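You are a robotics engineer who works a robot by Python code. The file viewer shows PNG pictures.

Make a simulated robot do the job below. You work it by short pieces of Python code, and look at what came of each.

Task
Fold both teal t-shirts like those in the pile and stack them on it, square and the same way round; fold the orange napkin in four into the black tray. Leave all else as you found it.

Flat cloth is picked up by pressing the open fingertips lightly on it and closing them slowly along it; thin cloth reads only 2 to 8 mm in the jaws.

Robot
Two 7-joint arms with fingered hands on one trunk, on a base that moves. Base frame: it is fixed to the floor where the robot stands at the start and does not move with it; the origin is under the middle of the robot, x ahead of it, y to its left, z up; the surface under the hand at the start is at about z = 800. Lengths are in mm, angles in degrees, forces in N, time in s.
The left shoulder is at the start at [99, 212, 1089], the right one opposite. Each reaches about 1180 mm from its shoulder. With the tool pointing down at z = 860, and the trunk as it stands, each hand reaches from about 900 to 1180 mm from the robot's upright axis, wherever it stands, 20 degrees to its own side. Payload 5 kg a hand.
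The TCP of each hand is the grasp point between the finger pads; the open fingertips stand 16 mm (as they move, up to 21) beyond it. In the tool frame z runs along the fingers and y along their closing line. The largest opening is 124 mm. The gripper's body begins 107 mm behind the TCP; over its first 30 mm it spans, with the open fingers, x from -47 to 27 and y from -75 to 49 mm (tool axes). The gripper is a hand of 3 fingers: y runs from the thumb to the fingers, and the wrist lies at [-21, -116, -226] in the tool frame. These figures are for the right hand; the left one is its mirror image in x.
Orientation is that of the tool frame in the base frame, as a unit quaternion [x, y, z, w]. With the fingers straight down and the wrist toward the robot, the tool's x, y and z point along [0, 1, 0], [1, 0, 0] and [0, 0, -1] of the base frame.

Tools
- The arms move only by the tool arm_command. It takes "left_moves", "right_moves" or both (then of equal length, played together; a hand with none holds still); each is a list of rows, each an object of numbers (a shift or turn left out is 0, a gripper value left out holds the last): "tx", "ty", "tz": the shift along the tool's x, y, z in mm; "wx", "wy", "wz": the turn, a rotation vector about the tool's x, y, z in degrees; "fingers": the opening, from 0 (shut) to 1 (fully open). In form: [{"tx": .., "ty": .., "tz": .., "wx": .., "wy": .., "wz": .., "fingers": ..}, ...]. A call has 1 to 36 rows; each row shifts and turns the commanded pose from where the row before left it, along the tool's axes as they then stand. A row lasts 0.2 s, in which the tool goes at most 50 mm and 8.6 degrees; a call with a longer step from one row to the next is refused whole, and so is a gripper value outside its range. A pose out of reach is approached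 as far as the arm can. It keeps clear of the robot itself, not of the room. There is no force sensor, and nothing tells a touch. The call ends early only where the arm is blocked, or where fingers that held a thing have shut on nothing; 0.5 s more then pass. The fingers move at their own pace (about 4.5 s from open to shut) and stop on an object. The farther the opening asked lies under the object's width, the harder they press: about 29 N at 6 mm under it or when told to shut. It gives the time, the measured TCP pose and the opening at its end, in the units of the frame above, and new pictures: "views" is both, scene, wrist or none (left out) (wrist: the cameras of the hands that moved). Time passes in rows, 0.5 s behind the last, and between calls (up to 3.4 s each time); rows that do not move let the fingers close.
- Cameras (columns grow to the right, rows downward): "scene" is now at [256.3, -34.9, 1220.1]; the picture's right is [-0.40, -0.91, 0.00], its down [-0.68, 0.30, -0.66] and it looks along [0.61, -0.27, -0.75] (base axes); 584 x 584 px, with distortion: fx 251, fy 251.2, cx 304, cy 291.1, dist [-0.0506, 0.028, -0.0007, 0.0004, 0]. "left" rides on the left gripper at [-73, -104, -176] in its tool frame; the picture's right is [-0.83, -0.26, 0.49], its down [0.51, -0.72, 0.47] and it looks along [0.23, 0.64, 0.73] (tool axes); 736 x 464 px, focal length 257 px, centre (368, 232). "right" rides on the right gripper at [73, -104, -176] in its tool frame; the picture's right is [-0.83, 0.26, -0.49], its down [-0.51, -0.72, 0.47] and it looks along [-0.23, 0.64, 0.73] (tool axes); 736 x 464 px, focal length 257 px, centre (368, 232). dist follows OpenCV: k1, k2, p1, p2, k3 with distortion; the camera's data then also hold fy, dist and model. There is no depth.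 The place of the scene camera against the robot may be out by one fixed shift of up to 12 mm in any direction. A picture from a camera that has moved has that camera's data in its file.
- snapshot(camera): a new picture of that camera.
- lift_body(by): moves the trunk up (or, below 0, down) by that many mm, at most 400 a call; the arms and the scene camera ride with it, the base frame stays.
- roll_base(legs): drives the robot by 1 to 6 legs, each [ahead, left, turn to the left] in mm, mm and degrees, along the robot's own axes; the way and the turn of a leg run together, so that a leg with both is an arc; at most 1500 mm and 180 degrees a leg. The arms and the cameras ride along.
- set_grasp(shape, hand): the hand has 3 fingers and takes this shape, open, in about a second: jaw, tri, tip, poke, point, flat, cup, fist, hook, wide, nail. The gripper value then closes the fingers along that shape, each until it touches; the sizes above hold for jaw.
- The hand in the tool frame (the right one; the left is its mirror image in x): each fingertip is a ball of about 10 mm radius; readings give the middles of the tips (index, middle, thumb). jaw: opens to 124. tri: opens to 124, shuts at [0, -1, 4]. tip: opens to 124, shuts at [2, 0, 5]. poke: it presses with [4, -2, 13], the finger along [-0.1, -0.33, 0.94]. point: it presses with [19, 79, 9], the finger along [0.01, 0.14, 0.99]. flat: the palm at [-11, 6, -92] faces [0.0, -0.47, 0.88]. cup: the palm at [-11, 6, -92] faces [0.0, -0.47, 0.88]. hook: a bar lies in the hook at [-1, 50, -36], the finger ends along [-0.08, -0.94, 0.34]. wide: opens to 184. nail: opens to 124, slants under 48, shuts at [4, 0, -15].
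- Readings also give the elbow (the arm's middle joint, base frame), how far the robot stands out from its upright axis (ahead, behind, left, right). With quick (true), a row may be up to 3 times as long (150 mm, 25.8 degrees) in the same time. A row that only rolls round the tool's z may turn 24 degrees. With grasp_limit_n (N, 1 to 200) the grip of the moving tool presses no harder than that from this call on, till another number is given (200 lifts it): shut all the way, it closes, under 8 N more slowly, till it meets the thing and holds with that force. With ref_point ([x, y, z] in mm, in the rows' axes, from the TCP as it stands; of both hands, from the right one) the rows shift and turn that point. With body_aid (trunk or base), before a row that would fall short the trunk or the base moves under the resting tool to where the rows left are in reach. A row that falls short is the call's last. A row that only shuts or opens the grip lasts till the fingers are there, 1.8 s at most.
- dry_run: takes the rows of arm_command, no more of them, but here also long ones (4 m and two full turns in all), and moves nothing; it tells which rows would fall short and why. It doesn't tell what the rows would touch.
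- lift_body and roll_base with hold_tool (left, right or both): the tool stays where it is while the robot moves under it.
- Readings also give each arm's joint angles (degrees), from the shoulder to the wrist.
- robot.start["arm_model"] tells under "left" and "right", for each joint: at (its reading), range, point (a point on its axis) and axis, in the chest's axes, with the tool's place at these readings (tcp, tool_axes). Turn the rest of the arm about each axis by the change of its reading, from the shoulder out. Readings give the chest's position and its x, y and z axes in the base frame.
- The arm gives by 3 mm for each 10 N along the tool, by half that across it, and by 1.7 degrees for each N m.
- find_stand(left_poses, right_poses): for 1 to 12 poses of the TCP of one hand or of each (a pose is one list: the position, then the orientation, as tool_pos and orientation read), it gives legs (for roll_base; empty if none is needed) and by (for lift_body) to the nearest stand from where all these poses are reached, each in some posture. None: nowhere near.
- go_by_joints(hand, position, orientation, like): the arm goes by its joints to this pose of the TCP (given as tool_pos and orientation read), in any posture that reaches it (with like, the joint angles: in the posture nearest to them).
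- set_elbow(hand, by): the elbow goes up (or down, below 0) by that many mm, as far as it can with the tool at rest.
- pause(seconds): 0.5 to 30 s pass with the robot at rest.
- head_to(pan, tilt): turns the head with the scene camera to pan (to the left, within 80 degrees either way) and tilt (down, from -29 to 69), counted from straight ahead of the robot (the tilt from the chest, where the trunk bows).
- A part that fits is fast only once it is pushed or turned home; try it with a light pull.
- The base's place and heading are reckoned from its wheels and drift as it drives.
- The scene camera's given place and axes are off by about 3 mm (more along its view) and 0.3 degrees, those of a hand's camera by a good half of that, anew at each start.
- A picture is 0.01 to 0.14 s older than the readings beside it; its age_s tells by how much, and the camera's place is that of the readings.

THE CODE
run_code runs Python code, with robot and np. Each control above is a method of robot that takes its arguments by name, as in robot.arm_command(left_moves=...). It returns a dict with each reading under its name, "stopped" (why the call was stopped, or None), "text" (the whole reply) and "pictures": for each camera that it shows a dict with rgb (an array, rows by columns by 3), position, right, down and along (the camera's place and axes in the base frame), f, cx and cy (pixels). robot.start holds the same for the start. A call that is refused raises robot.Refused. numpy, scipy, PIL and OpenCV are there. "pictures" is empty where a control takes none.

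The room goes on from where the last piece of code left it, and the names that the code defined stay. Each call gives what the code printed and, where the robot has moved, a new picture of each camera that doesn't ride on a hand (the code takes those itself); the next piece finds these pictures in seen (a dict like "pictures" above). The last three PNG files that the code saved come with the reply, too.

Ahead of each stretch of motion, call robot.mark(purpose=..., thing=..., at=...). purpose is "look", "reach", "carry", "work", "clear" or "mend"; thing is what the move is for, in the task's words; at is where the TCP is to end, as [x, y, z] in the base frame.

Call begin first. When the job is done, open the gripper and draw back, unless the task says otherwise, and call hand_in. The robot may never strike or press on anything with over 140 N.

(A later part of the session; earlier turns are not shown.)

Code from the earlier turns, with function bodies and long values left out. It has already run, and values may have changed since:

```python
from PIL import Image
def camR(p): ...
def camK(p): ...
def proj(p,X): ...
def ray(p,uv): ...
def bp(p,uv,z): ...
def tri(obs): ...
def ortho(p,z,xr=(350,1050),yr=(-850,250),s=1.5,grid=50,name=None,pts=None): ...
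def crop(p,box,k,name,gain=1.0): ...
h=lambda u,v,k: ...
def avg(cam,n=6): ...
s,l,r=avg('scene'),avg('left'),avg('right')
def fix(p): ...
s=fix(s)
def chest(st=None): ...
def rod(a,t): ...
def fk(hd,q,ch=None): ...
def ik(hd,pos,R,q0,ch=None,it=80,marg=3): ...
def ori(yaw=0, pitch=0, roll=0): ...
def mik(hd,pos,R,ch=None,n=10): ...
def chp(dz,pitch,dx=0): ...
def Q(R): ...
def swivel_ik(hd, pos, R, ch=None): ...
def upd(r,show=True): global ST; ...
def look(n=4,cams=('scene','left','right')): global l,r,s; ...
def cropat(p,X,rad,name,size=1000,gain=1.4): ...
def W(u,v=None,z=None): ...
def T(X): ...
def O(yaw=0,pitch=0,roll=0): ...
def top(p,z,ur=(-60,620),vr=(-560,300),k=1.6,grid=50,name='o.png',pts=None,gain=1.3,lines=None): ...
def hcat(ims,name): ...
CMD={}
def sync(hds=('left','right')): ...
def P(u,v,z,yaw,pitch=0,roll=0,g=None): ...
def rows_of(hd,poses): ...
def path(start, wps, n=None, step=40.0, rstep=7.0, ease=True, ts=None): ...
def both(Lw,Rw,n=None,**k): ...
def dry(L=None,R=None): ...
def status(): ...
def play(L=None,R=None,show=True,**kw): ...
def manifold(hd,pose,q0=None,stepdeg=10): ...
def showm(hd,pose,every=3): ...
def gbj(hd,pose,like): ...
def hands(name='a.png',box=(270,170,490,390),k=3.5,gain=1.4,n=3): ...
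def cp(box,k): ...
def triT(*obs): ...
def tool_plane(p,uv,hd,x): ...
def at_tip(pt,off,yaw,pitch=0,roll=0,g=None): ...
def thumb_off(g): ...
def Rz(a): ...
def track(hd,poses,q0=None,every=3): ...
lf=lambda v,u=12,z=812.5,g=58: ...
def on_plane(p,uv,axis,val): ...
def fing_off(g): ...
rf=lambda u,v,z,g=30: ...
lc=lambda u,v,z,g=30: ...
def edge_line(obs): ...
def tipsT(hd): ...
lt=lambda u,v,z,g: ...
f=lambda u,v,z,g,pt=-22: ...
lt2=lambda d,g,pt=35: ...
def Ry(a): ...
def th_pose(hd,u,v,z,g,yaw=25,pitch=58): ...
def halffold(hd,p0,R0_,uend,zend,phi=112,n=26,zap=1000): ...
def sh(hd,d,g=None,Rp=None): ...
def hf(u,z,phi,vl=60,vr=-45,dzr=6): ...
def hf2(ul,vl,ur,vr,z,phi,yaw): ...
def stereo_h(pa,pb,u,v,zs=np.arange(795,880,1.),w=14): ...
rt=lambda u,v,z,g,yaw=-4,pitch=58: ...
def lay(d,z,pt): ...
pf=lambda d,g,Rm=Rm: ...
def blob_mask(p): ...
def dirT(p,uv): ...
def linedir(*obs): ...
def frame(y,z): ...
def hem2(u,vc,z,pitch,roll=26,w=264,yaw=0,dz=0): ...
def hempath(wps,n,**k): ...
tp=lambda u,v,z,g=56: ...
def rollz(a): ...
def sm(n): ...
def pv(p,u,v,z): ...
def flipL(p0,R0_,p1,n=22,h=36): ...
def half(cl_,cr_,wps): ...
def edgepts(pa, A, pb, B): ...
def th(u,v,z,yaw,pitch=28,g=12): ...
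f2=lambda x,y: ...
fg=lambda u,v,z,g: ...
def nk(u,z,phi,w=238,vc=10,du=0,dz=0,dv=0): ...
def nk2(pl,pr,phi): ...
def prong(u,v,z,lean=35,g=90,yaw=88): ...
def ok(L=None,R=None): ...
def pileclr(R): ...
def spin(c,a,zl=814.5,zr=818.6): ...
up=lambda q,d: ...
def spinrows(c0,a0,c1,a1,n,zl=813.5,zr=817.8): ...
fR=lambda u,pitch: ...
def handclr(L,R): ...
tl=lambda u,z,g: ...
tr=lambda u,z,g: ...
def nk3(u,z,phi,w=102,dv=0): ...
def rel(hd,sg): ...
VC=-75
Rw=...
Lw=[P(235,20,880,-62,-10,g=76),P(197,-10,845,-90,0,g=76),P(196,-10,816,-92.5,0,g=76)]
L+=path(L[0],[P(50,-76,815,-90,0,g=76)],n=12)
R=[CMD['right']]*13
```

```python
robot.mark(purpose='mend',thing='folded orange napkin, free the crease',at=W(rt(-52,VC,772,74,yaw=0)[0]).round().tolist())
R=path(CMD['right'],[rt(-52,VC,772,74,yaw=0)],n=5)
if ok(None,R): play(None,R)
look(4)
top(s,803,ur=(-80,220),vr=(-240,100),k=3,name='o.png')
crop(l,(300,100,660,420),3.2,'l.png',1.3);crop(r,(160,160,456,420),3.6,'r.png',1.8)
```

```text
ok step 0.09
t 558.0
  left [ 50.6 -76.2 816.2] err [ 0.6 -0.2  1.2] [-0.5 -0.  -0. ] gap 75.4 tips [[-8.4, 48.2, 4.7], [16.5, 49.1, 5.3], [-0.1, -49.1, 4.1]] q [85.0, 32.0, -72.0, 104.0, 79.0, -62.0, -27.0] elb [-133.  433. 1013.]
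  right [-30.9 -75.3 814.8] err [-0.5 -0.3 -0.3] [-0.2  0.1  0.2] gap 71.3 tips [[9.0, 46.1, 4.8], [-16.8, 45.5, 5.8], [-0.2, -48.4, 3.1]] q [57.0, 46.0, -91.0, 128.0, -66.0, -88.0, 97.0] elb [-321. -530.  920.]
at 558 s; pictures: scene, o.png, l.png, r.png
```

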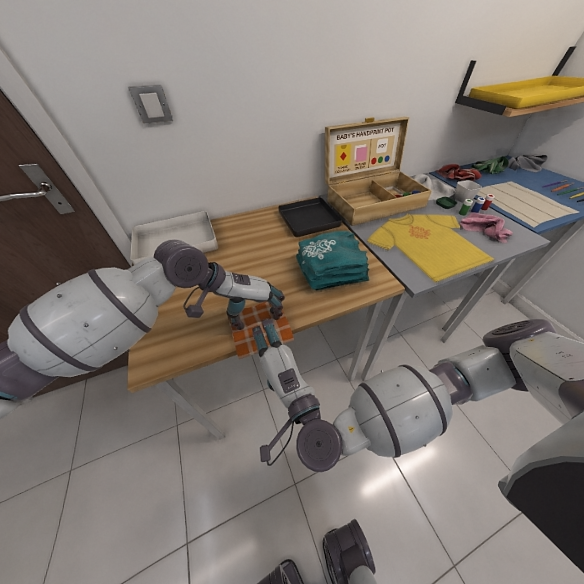

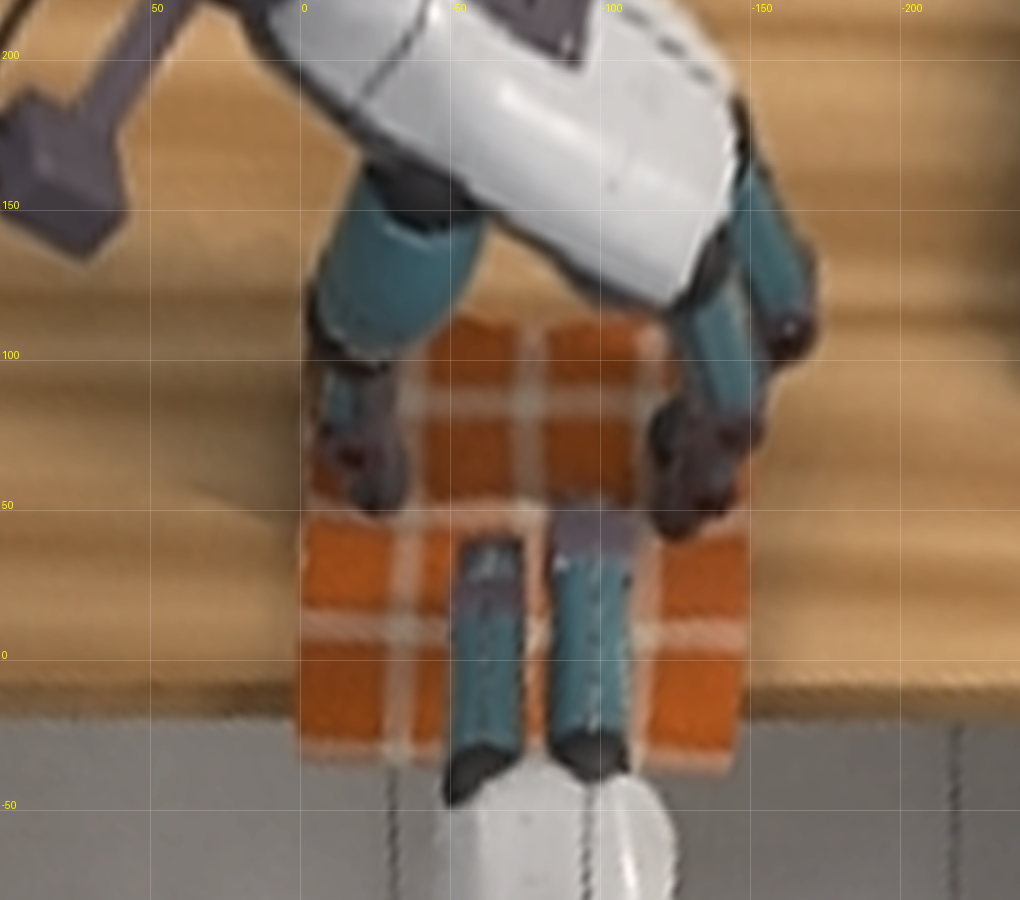

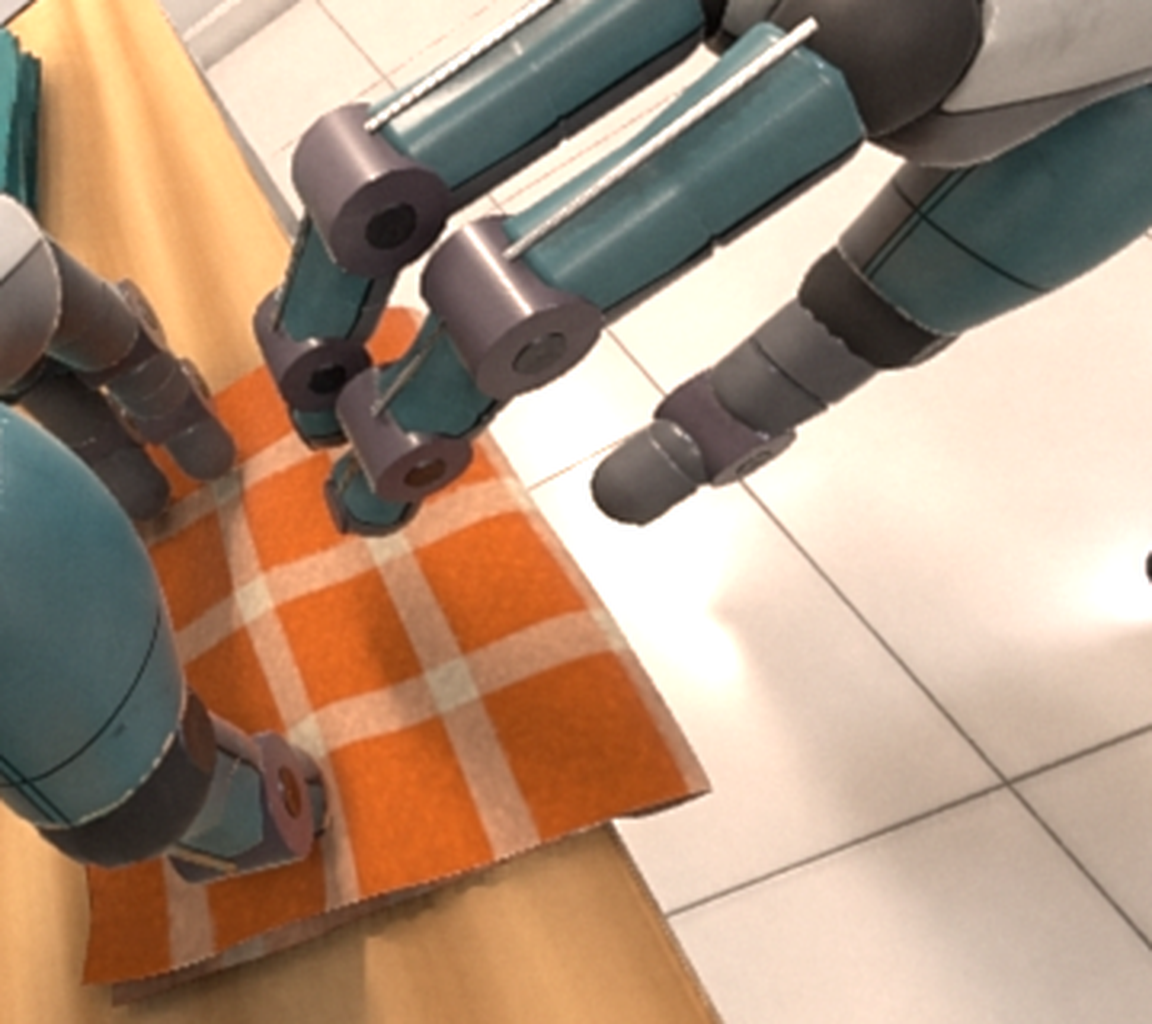

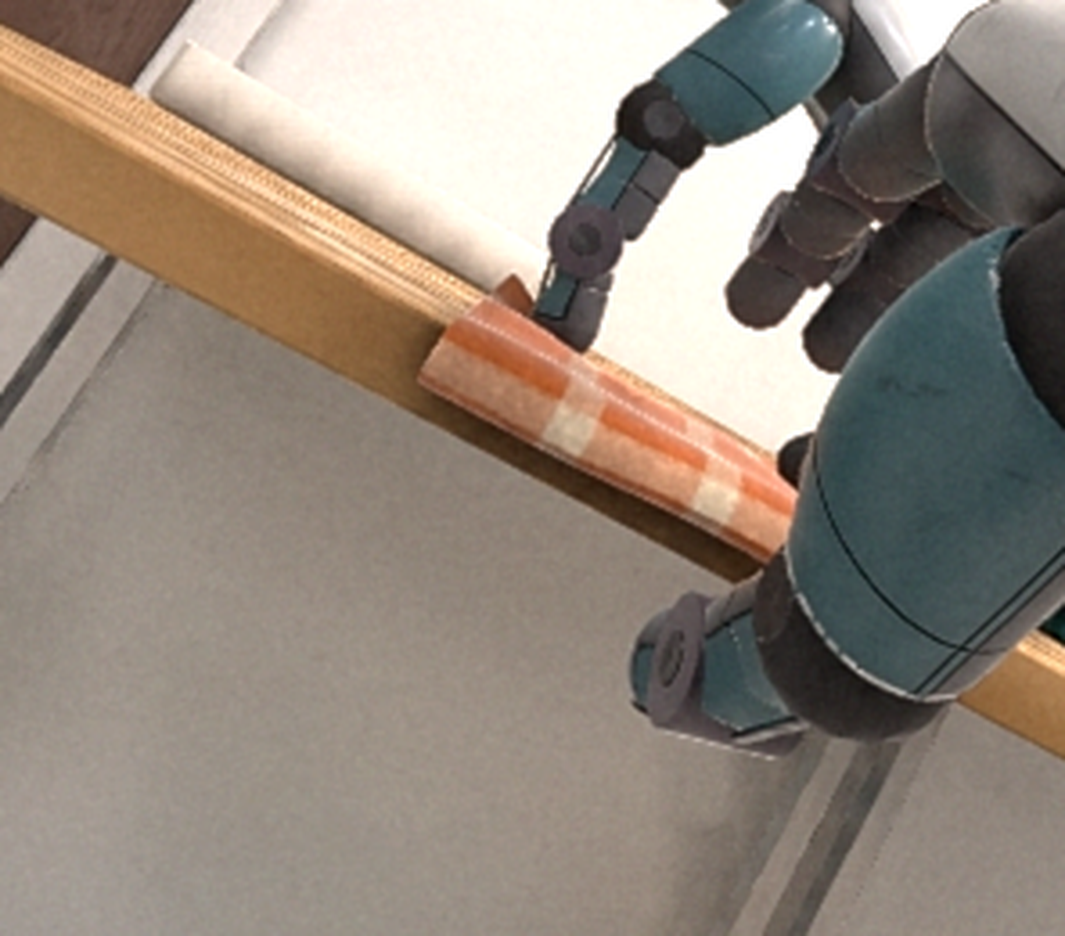

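```python
q=lambda u,z,g: rt(u,VC,z,g,yaw=0)
L=path(CMD['left'],[P(54,-74,846,-90,0,g=76),P(80,10,900,-76,4,g=80),P(90,130,940,-55,10,g=80)],n=16,ts=[0,1,2.5,4])
R=[CMD['right']]*3+path(CMD['right'],[q(-30,774,62),q(-18,779,54),q(-19,790,46),q(-20,799,38)],n=10,ts=[0,1.5,2.5,3.5,4.5])
gs=(31,24,17,10,4,0,0,0,0)
R+=[q(-20,800+min(i,3),g) for i,g in enumerate(gs)];L+=[L[-1]]*(len(R)-len(L))
print(handclr(L,R))
if ok(L,R):
    robot.mark(purpose='reach',thing='folded orange napkin, crease',at=W(R[-1][0]).round().tolist())
    play(L,R,grasp_limit_n=20)
look(4)
top(s,803,ur=(-80,220),vr=(-240,100),k=3,name='o.png')
Image.fromarray(l['rgb']).resize((1472,928)).save('l.png');crop(r,(160,160,456,420),3.6,'r.png',1.8)
```

```text
[ 35.  36.  40.  37.  30.  30.  35.  43.  59.  71.  81.  96. 114. 137.
 159. 170. 172. 175. 176. 176. 176. 176.]
ok step 0.49
t 563.1
  left [ 90.  130.3 940.6] err [-0.   0.3  0.6] [-0.2  0.2  0.1] gap 78.6 tips [[-7.7, 48.6, 5.0], [16.0, 49.9, 4.6], [-0.8, -50.8, 3.8]] q [82.0, 59.0, -58.0, 119.0, 75.0, -52.0, -1.0] elb [-264.  603. 1086.]
  right [-17.8 -75.  816.4] err [ 0.1 -0.   1.7] [-0.1 -0.2  0.2] gap 0.0 tips [[12.0, 6.7, 6.0], [-15.2, 6.1, 5.6], [-0.2, -11.1, 4.4]] q [58.0, 46.0, -91.0, 128.0, -65.0, -87.0, 97.0] elb [-314. -530.  923.]
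at 564 s; pictures: scene, o.png, l.png, r.png
```

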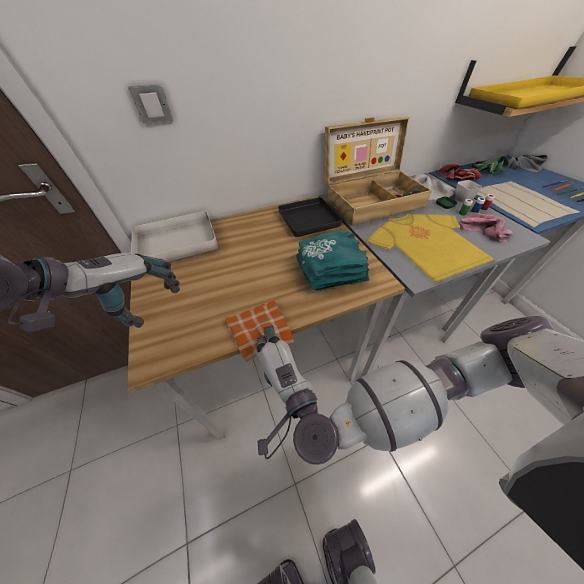

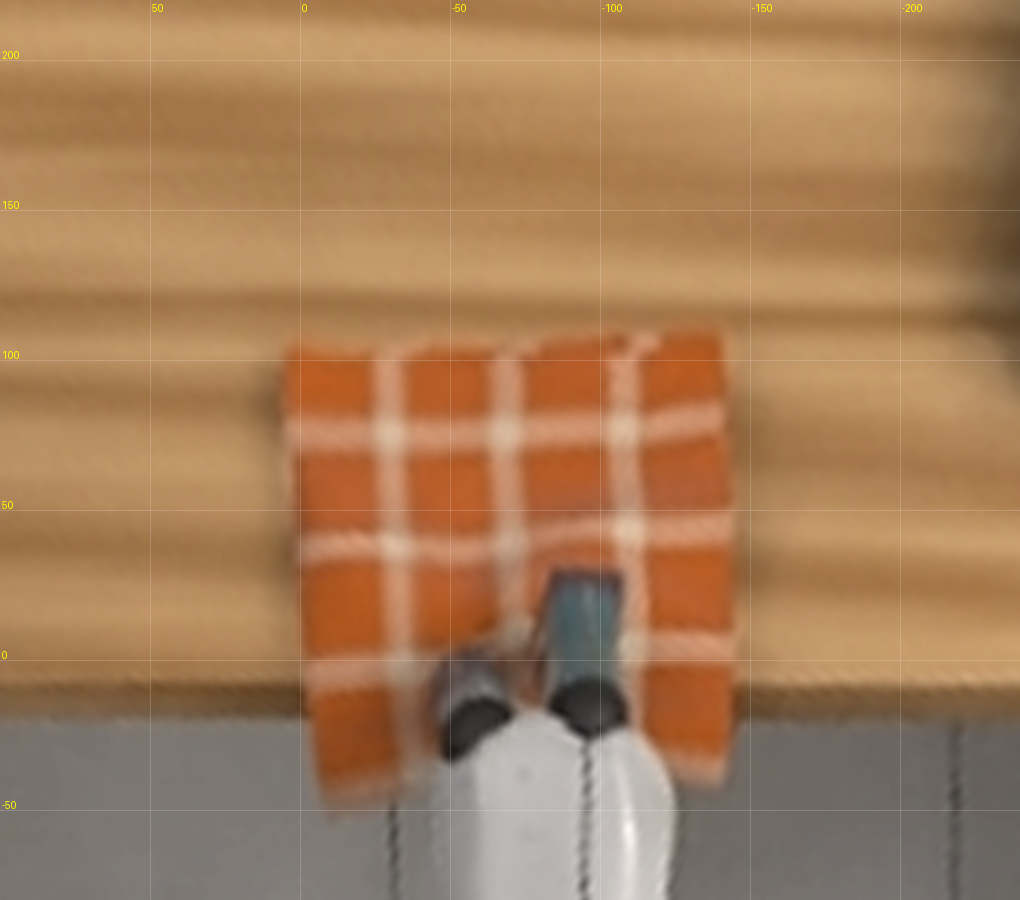

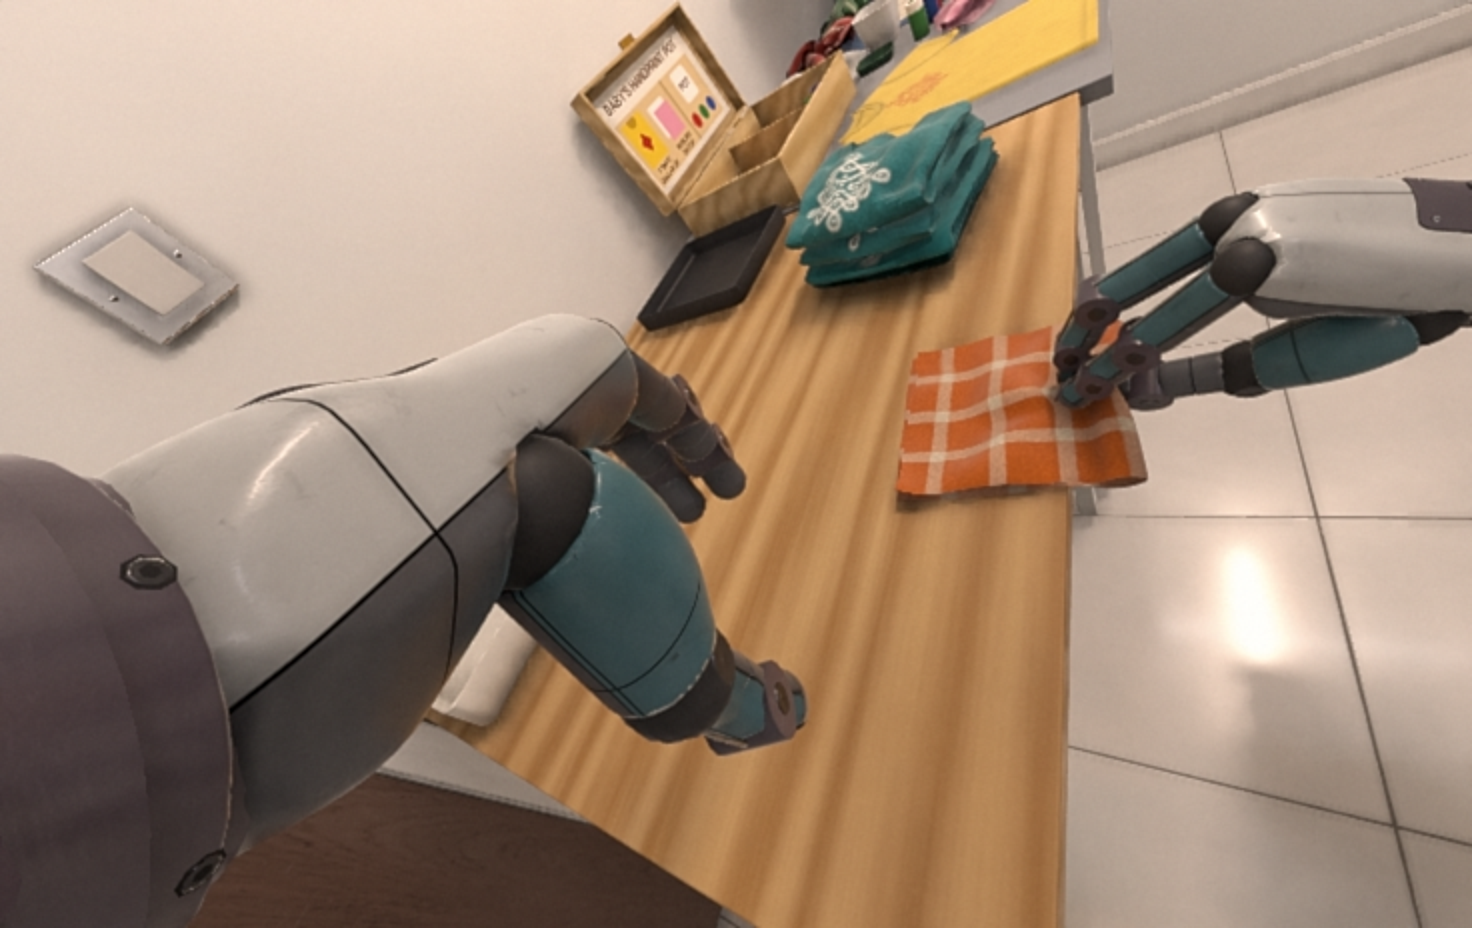

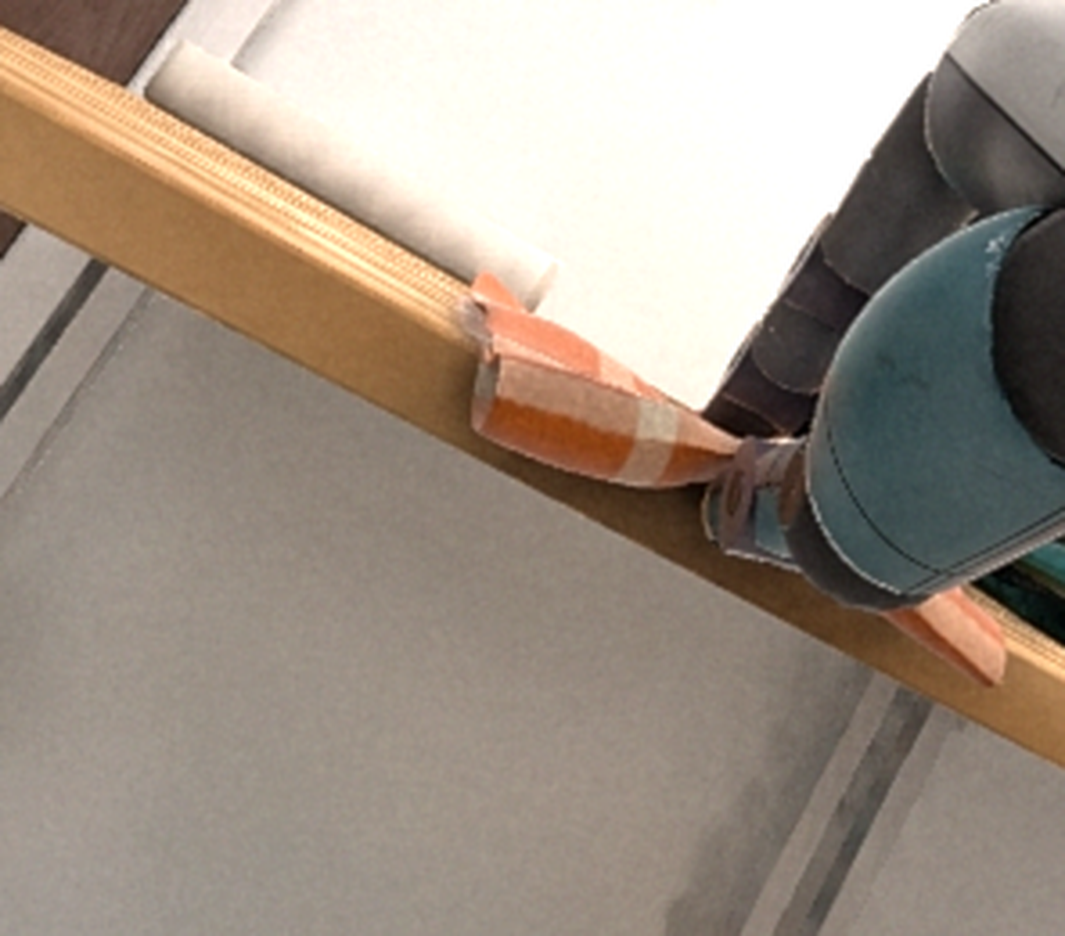

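```python
Rw=[P(8,-76,872,0,42,g=0),P(66,-82,945,0,24,g=0),P(180,-110,1005,-1,16,g=0),P(350,-205,1015,-2,16,g=0),P(480,-365,995,-3,16,g=0),P(520,-414,962,-4,16,g=0)]
R=path(CMD['right'],Rw,n=34,ts=[0,2.4,5.2,8.4,12.4,17,19.5])
print(pileclr(R))
if ok(None,R):
    robot.mark(purpose='carry',thing='folded orange napkin, to the black tray',at=W([415,-413,830]).round().tolist())
    play(None,R)
    robot.pause(seconds=0.8)
look(3)
cropat(s,W([480,-414,880]),170,'o.png',1000,1.6)
c=proj(l,W([480,-414,880]));crop(l,(int(c[0]-70),int(c[1]-70),int(c[0]+70),int(c[1]+70)),7,'l.png',1.4)
Image.fromarray(np.clip(r['rgb']*1.8,0,255).astype(np.uint8)).resize((1472,928)).save('r.png')
```

```text
106
ok step 0.62
t 571.6
  left [ 90.3 130.1 940.2] err [0.3 0.1 0.2] [-0.2  0.2  0.1] gap 78.6 tips [[-7.7, 48.6, 5.0], [16.0, 49.9, 4.6], [-0.8, -50.8, 3.8]] q [82.0, 58.0, -58.0, 119.0, 75.0, -52.0, -1.0] elb [-264.  603. 1086.]
  right [ 520.6 -414.1  962.2] err [ 0.6 -0.1  0.2] [-0.2  0.1 -0.2] gap 0.0 tips [[4.6, 5.9, 5.8], [-15.6, 5.5, 6.2], [-4.4, -10.2, 5.0]] q [100.0, 33.0, -58.0, 47.0, 50.0, -44.0, 17.0] elb [ -95. -450. 1123.]
o.png (258, 149, 356, 247) 10.204081632653061
at 573 s; pictures: scene, o.png, l.png, r.png
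```

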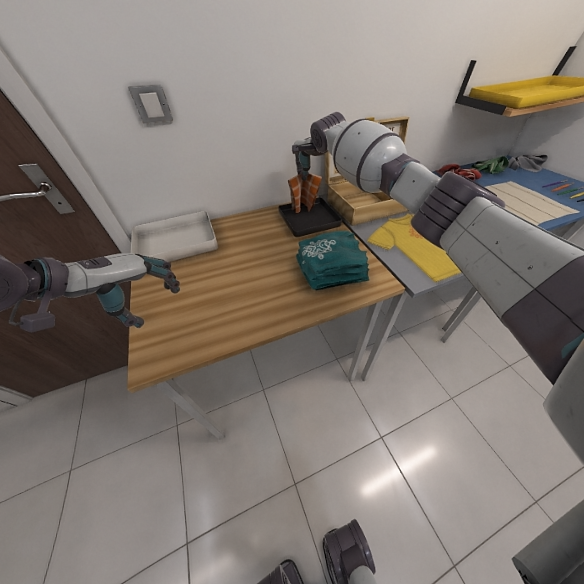

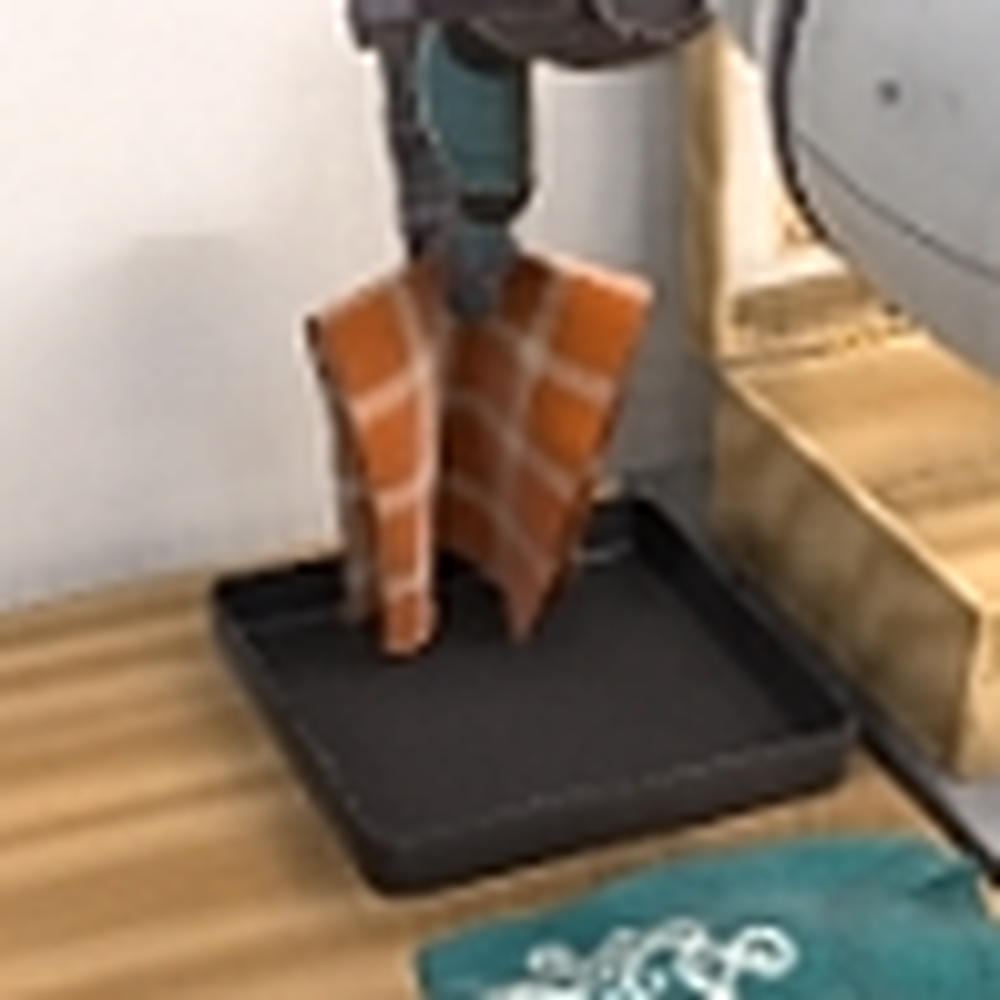

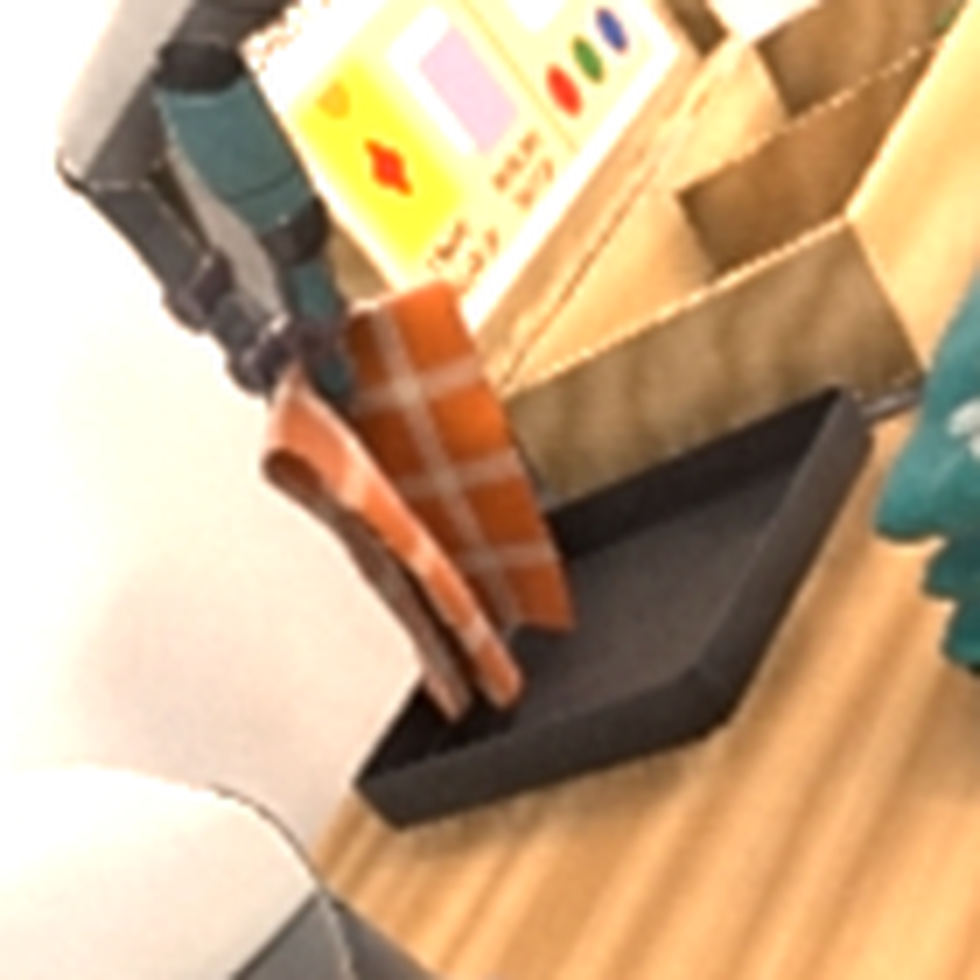

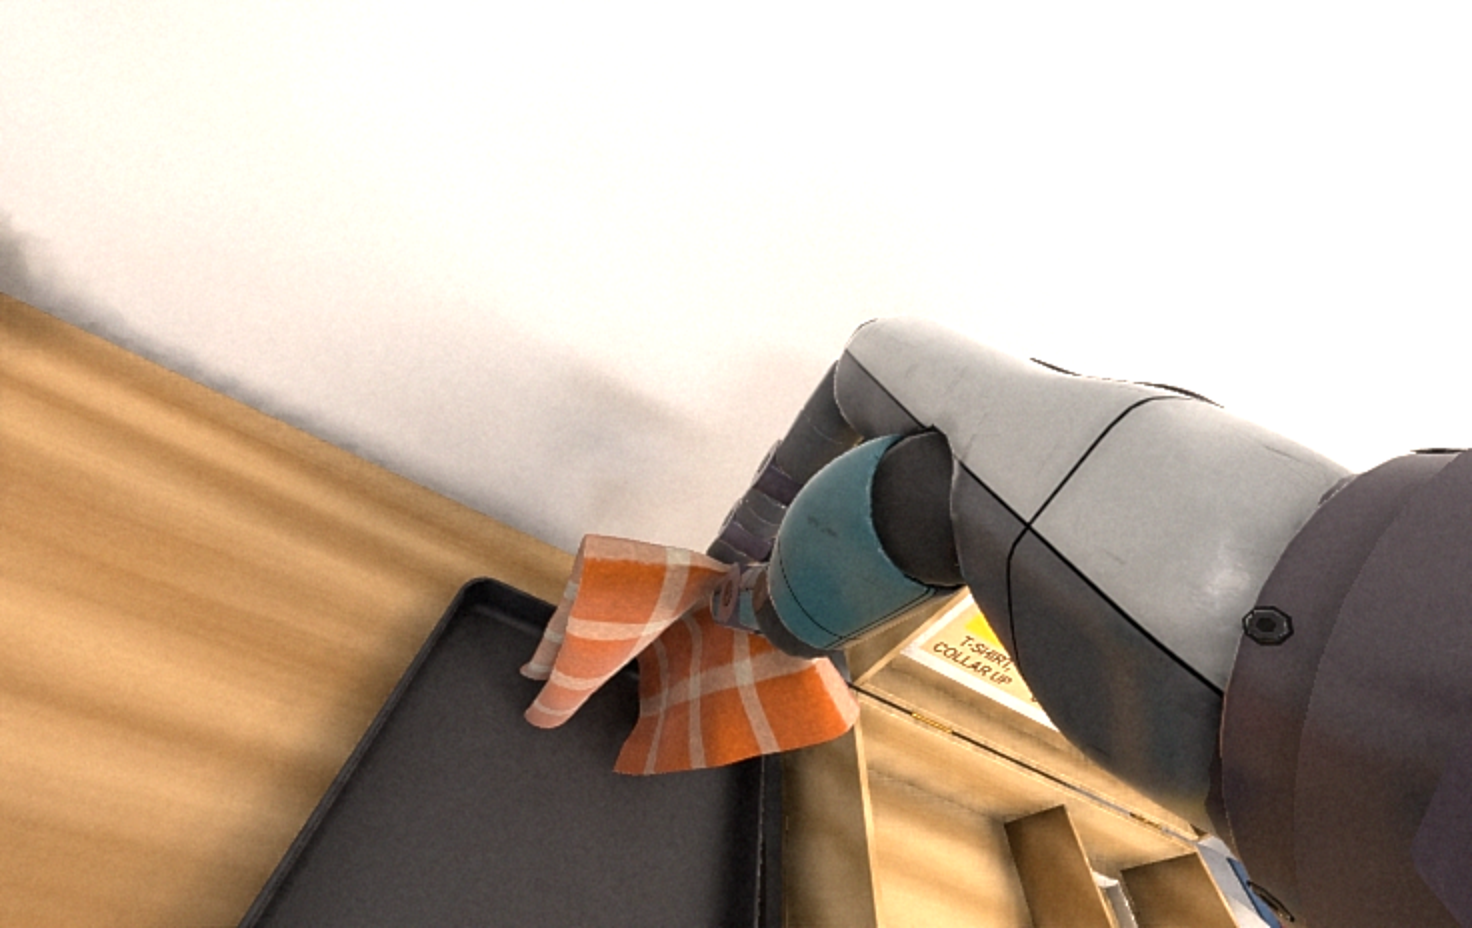

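```python
cl=cp((int(c[0]-70),int(c[1]-70)),7);cs=cp((258,149),10.204);f2=lambda x,y:(x/2,y/2)
for nm,a,b,d in (('L low tip',(510,700),(540,725),(400,655)),('L upper-half tip',(455,718),(528,675),(355,620)),('R tip',(573,630),(614,771),(520,640)),('L top',(268,465),(585,538),(312,322)),('R top',(447,285),(858,712),(652,292))):
    print(nm,triT((l,cl(*a)),(r,f2(*b)),(s,cs(*d))))
print('base',triT((r,f2(639,662)),(s,cs(447,548))),[on_plane(s,cs(447,548),2,z) for z in (830,840)])
crop(r,(240,250,440,400),6,'r.png',1.9)
print(on_plane(r,f2(478,577),2,825),on_plane(r,f2(245,925),2,825),on_plane(r,f2(765,900),2,825))
```

```text
L low tip (array([ 511.3, -384.8,  807.6]), [0.9, 5.2, 0.8])
L upper-half tip (array([ 529.9, -369.9,  816.1]), [1.1, 3.5, 0.1])
R tip (array([ 500.6, -433. ,  806.9]), [0.6, 4.0, 0.6])
L top (array([ 513.2, -352.3,  949.7]), [0.3, 1.4, 0.4])
R top (array([ 492.6, -482.6,  945.7]), [1.0, 6.0, 0.9])
base (array([ 555.3, -426.2,  823.2]), [3.8, 1.1]) [array([ 544.4, -416.6,  830. ]), array([ 527.7, -409.5,  840. ])]
[ 564.9 -323.9  825. ] [ 412.7 -316.6  825. ] [ 455.3 -525.9  825. ]
at 573 s; pictures: r.png
```

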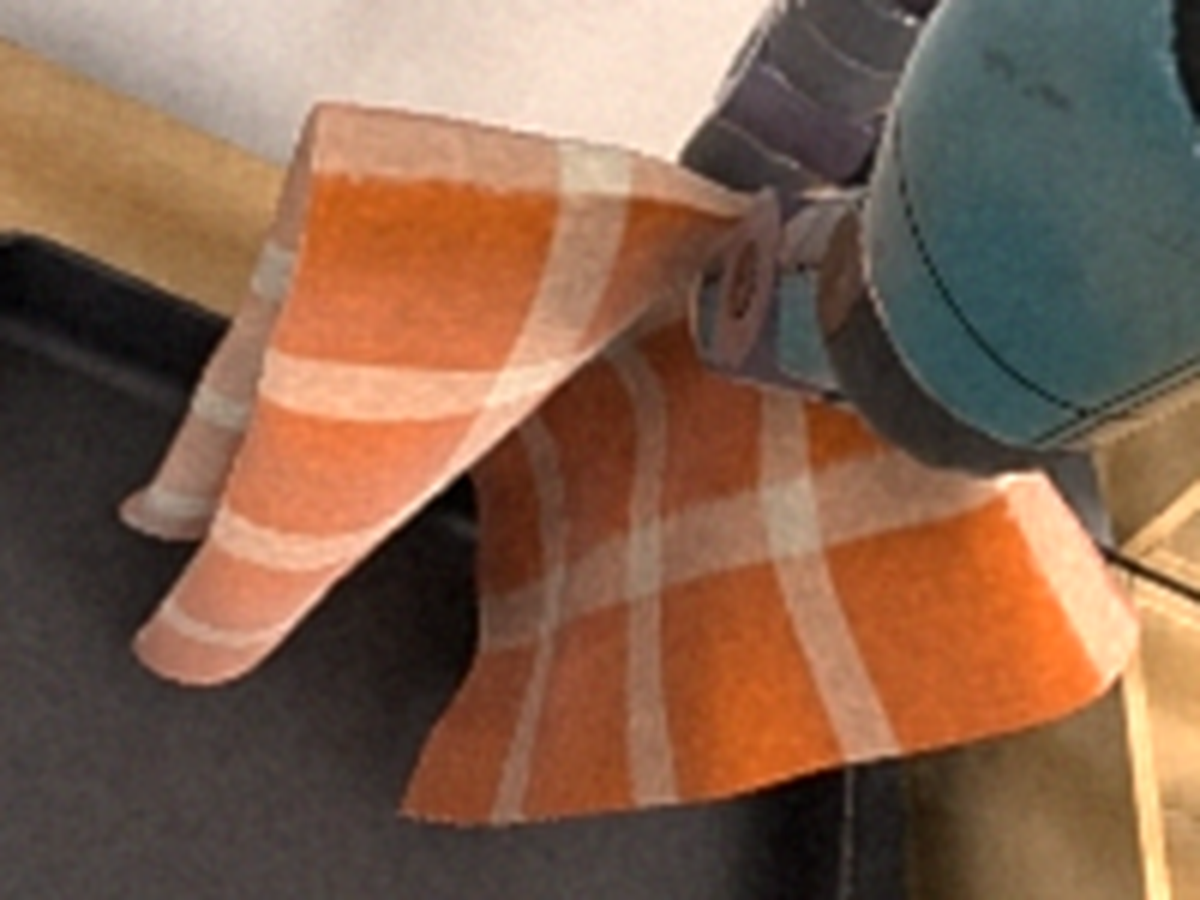

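```python
Rw=[P(500,-414,985,-4,14,g=0),P(400,-413,992,-4,11,g=0),P(335,-412,975,-4,9,g=0),P(345,-412,955,-4,8,g=0),P(385,-413,932,-4,8,g=0),P(432,-414,900,-4,8,g=0)]
R=path(CMD['right'],Rw,n=24,ts=[0,1.2,3.8,6.2,7.4,9.2,11.5])
print(pileclr(R))
print(ok(None,R+path(R[-1],[P(470,-414,872,-4,8,g=0),P(503,-415,851,-4,10,g=0),P(535,-415,858,-4,22,g=40)],n=10)))
if ok(None,R):
    robot.mark(purpose='carry',thing='folded orange napkin, lay in the black tray',at=W([503,-415,851]).round().tolist())
    play(None,R)
look(3)
cropat(s,W([440,-414,850]),170,'o.png',1000,1.6)
c=proj(l,W([440,-414,850]));crop(l,(int(c[0]-70),int(c[1]-70),int(c[0]+70),int(c[1]+70)),7,'l.png',1.4)
Image.fromarray(np.clip(r['rgb']*1.8,0,255).astype(np.uint8)).resize((1472,928)).save('r.png')
```

```text
50
ok step 0.45
True
ok step 0.45
t 577.7
  left [ 90.3 129.9 939.8] err [ 0.3 -0.1 -0.2] [-0.2  0.2  0.1] gap 78.6 tips [[-7.7, 48.6, 5.0], [16.0, 49.9, 4.6], [-0.8, -50.8, 3.8]] q [82.0, 58.0, -58.0, 119.0, 75.0, -52.0, -1.0] elb [-264.  603. 1086.]
  right [ 432.2 -413.6  899.6] err [ 0.2  0.4 -0.4] [-0.2  0.2 -0.1] gap 0.0 tips [[4.6, 5.9, 5.8], [-15.6, 5.5, 6.2], [-4.4, -10.2, 5.0]] q [93.0, 42.0, -58.0, 63.0, 50.0, -52.0, 25.0] elb [-148. -510. 1092.]
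o.png (261, 160, 361, 260) 10.0
at 578 s; pictures: scene, o.png, l.png, r.png
```

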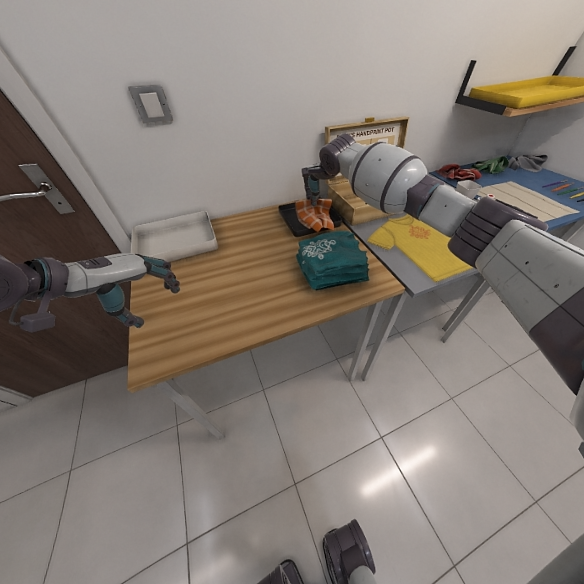

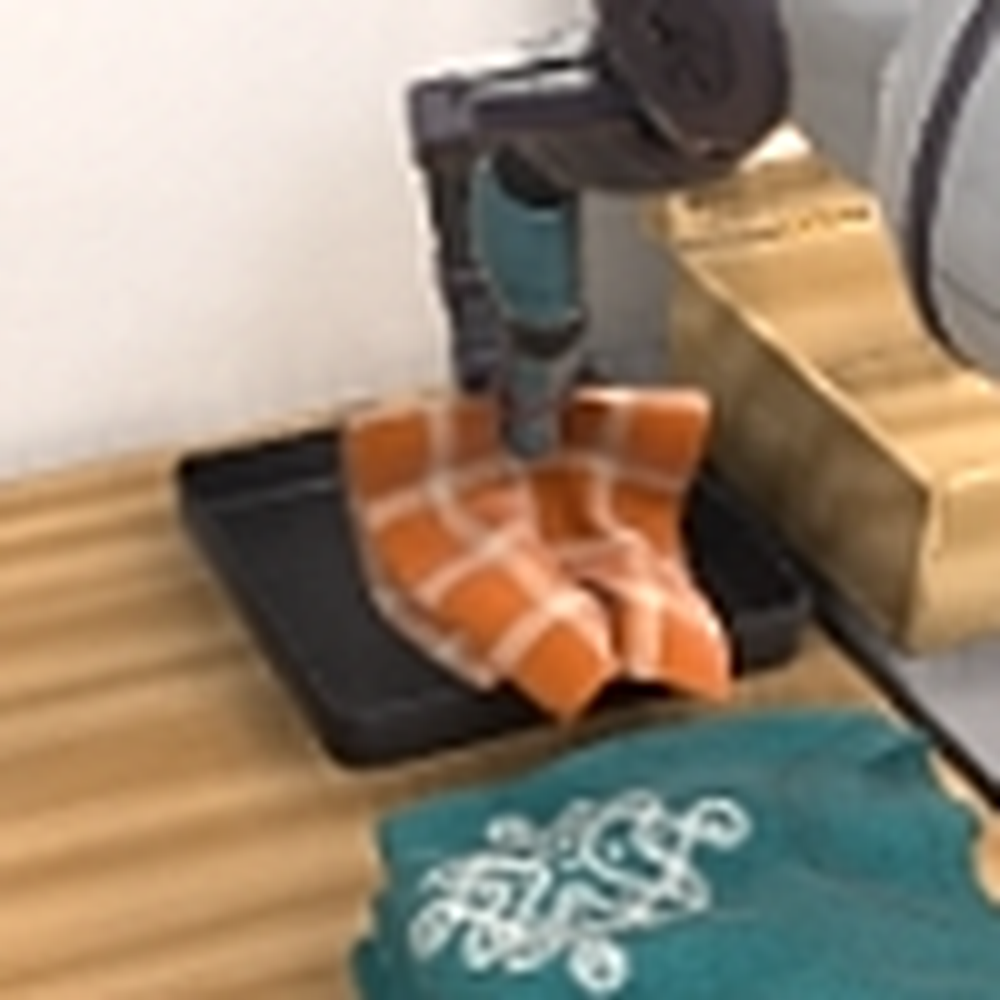

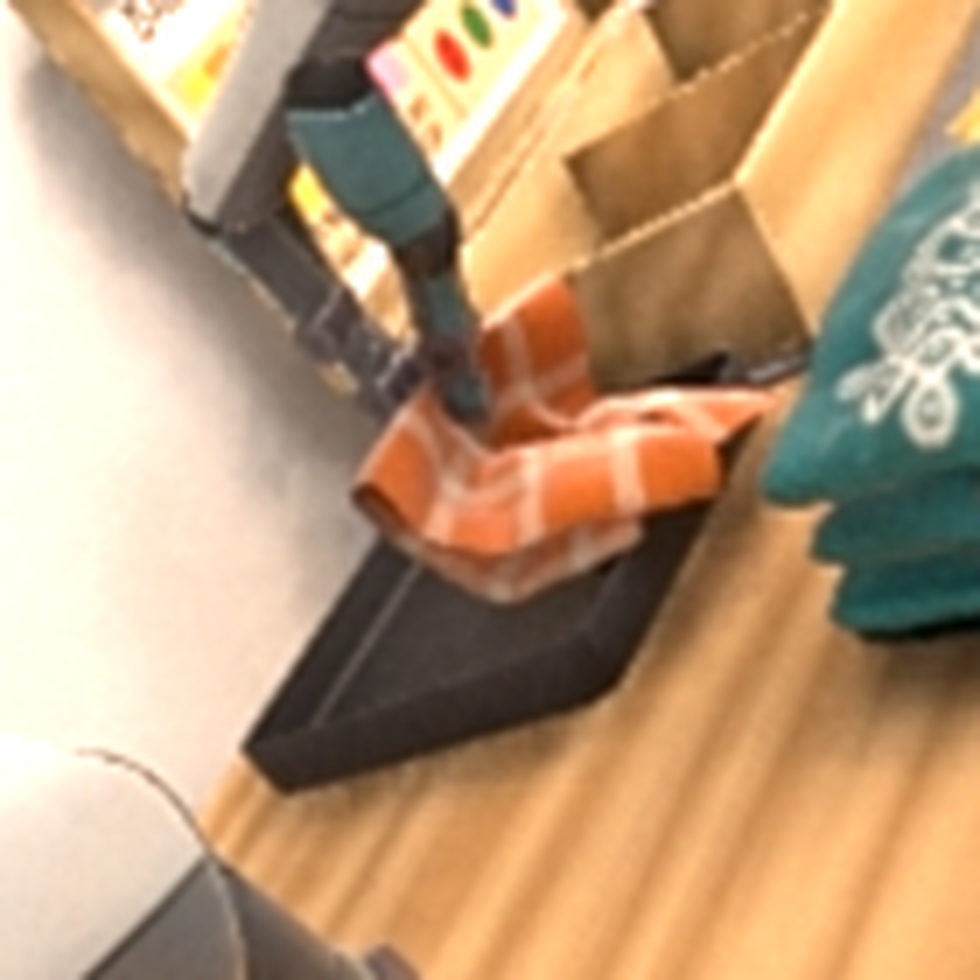

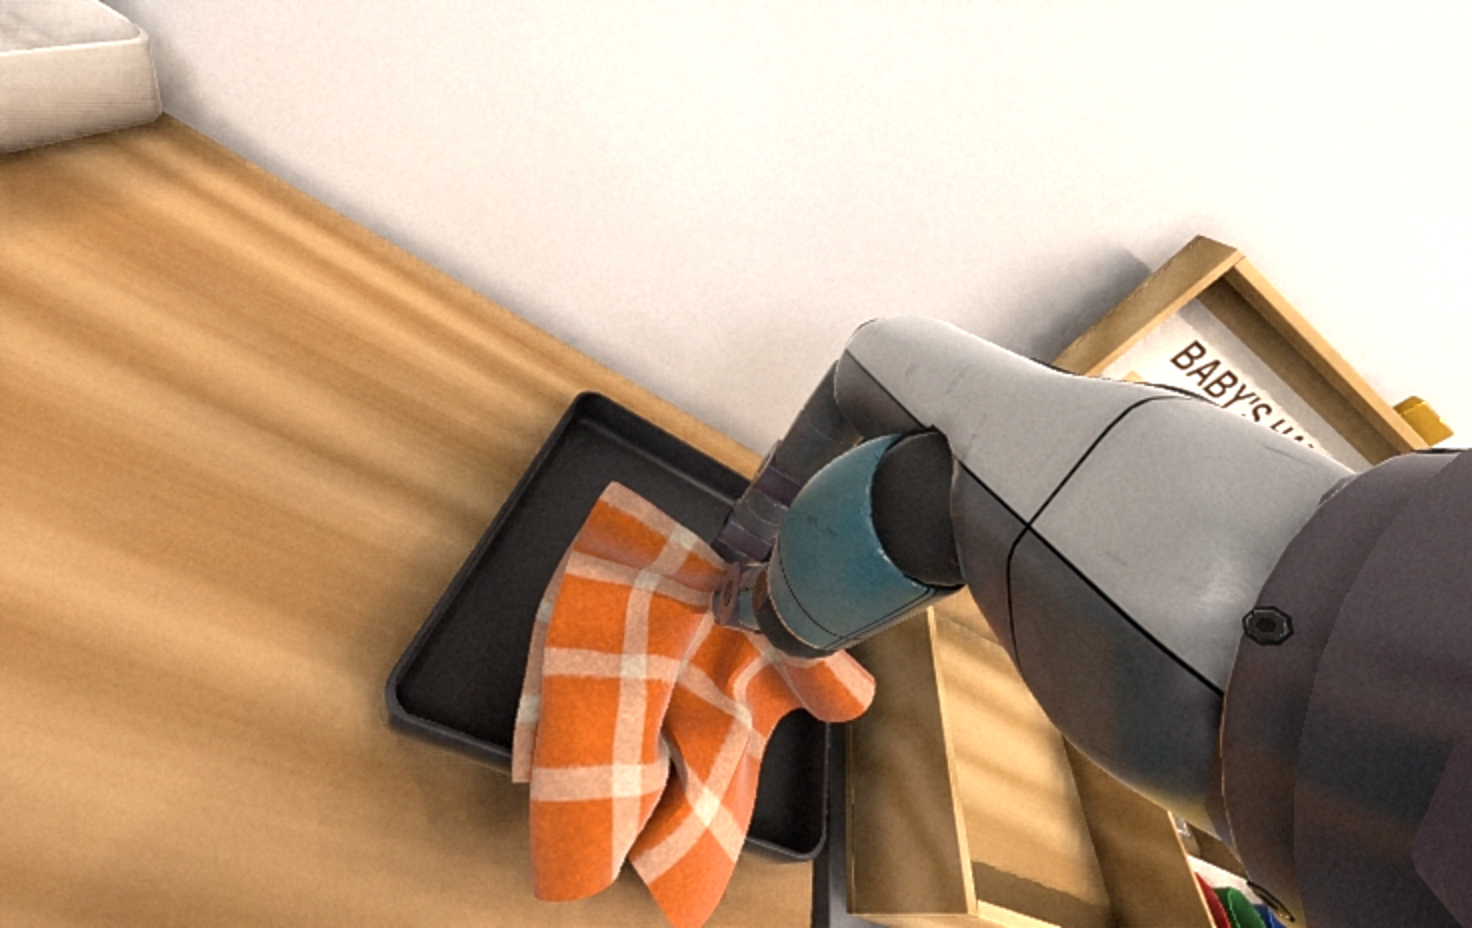

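```python
R=path(CMD['right'],[P(472,-413,876,-4,8,g=0),P(510,-413,852,-4,10,g=0)],n=9)
if ok(None,R): play(None,R)
look(3)
cropat(s,W([450,-414,840]),150,'o.png',1000,1.6)
c=proj(l,W([450,-414,840]));crop(l,(int(c[0]-60),int(c[1]-60),int(c[0]+60),int(c[1]+60)),8,'l.png',1.4)
crop(r,(180,200,480,464),4,'r.png',1.8)
```

```text
ok step 0.24
t 580.4
  left [ 90.2 130.  939.8] err [ 0.2 -0.  -0.2] [-0.2  0.2  0.1] gap 78.6 tips [[-7.7, 48.6, 5.0], [16.0, 49.9, 4.6], [-0.8, -50.8, 3.8]] q [82.0, 58.0, -58.0, 119.0, 75.0, -52.0, -1.0] elb [-264.  603. 1086.]
  right [ 509.7 -413.5  852. ] err [-0.3 -0.5  0. ] [-0.3 -0.1  0.2] gap 0.0 tips [[4.6, 5.9, 5.8], [-15.6, 5.5, 6.2], [-4.4, -10.2, 5.0]] q [96.0, 29.0, -57.0, 36.0, 53.0, -41.0, 10.0] elb [ -86. -415. 1092.]
o.png (267, 168, 353, 254) 11.627906976744185
at 581 s; pictures: scene, o.png, l.png, r.png
```

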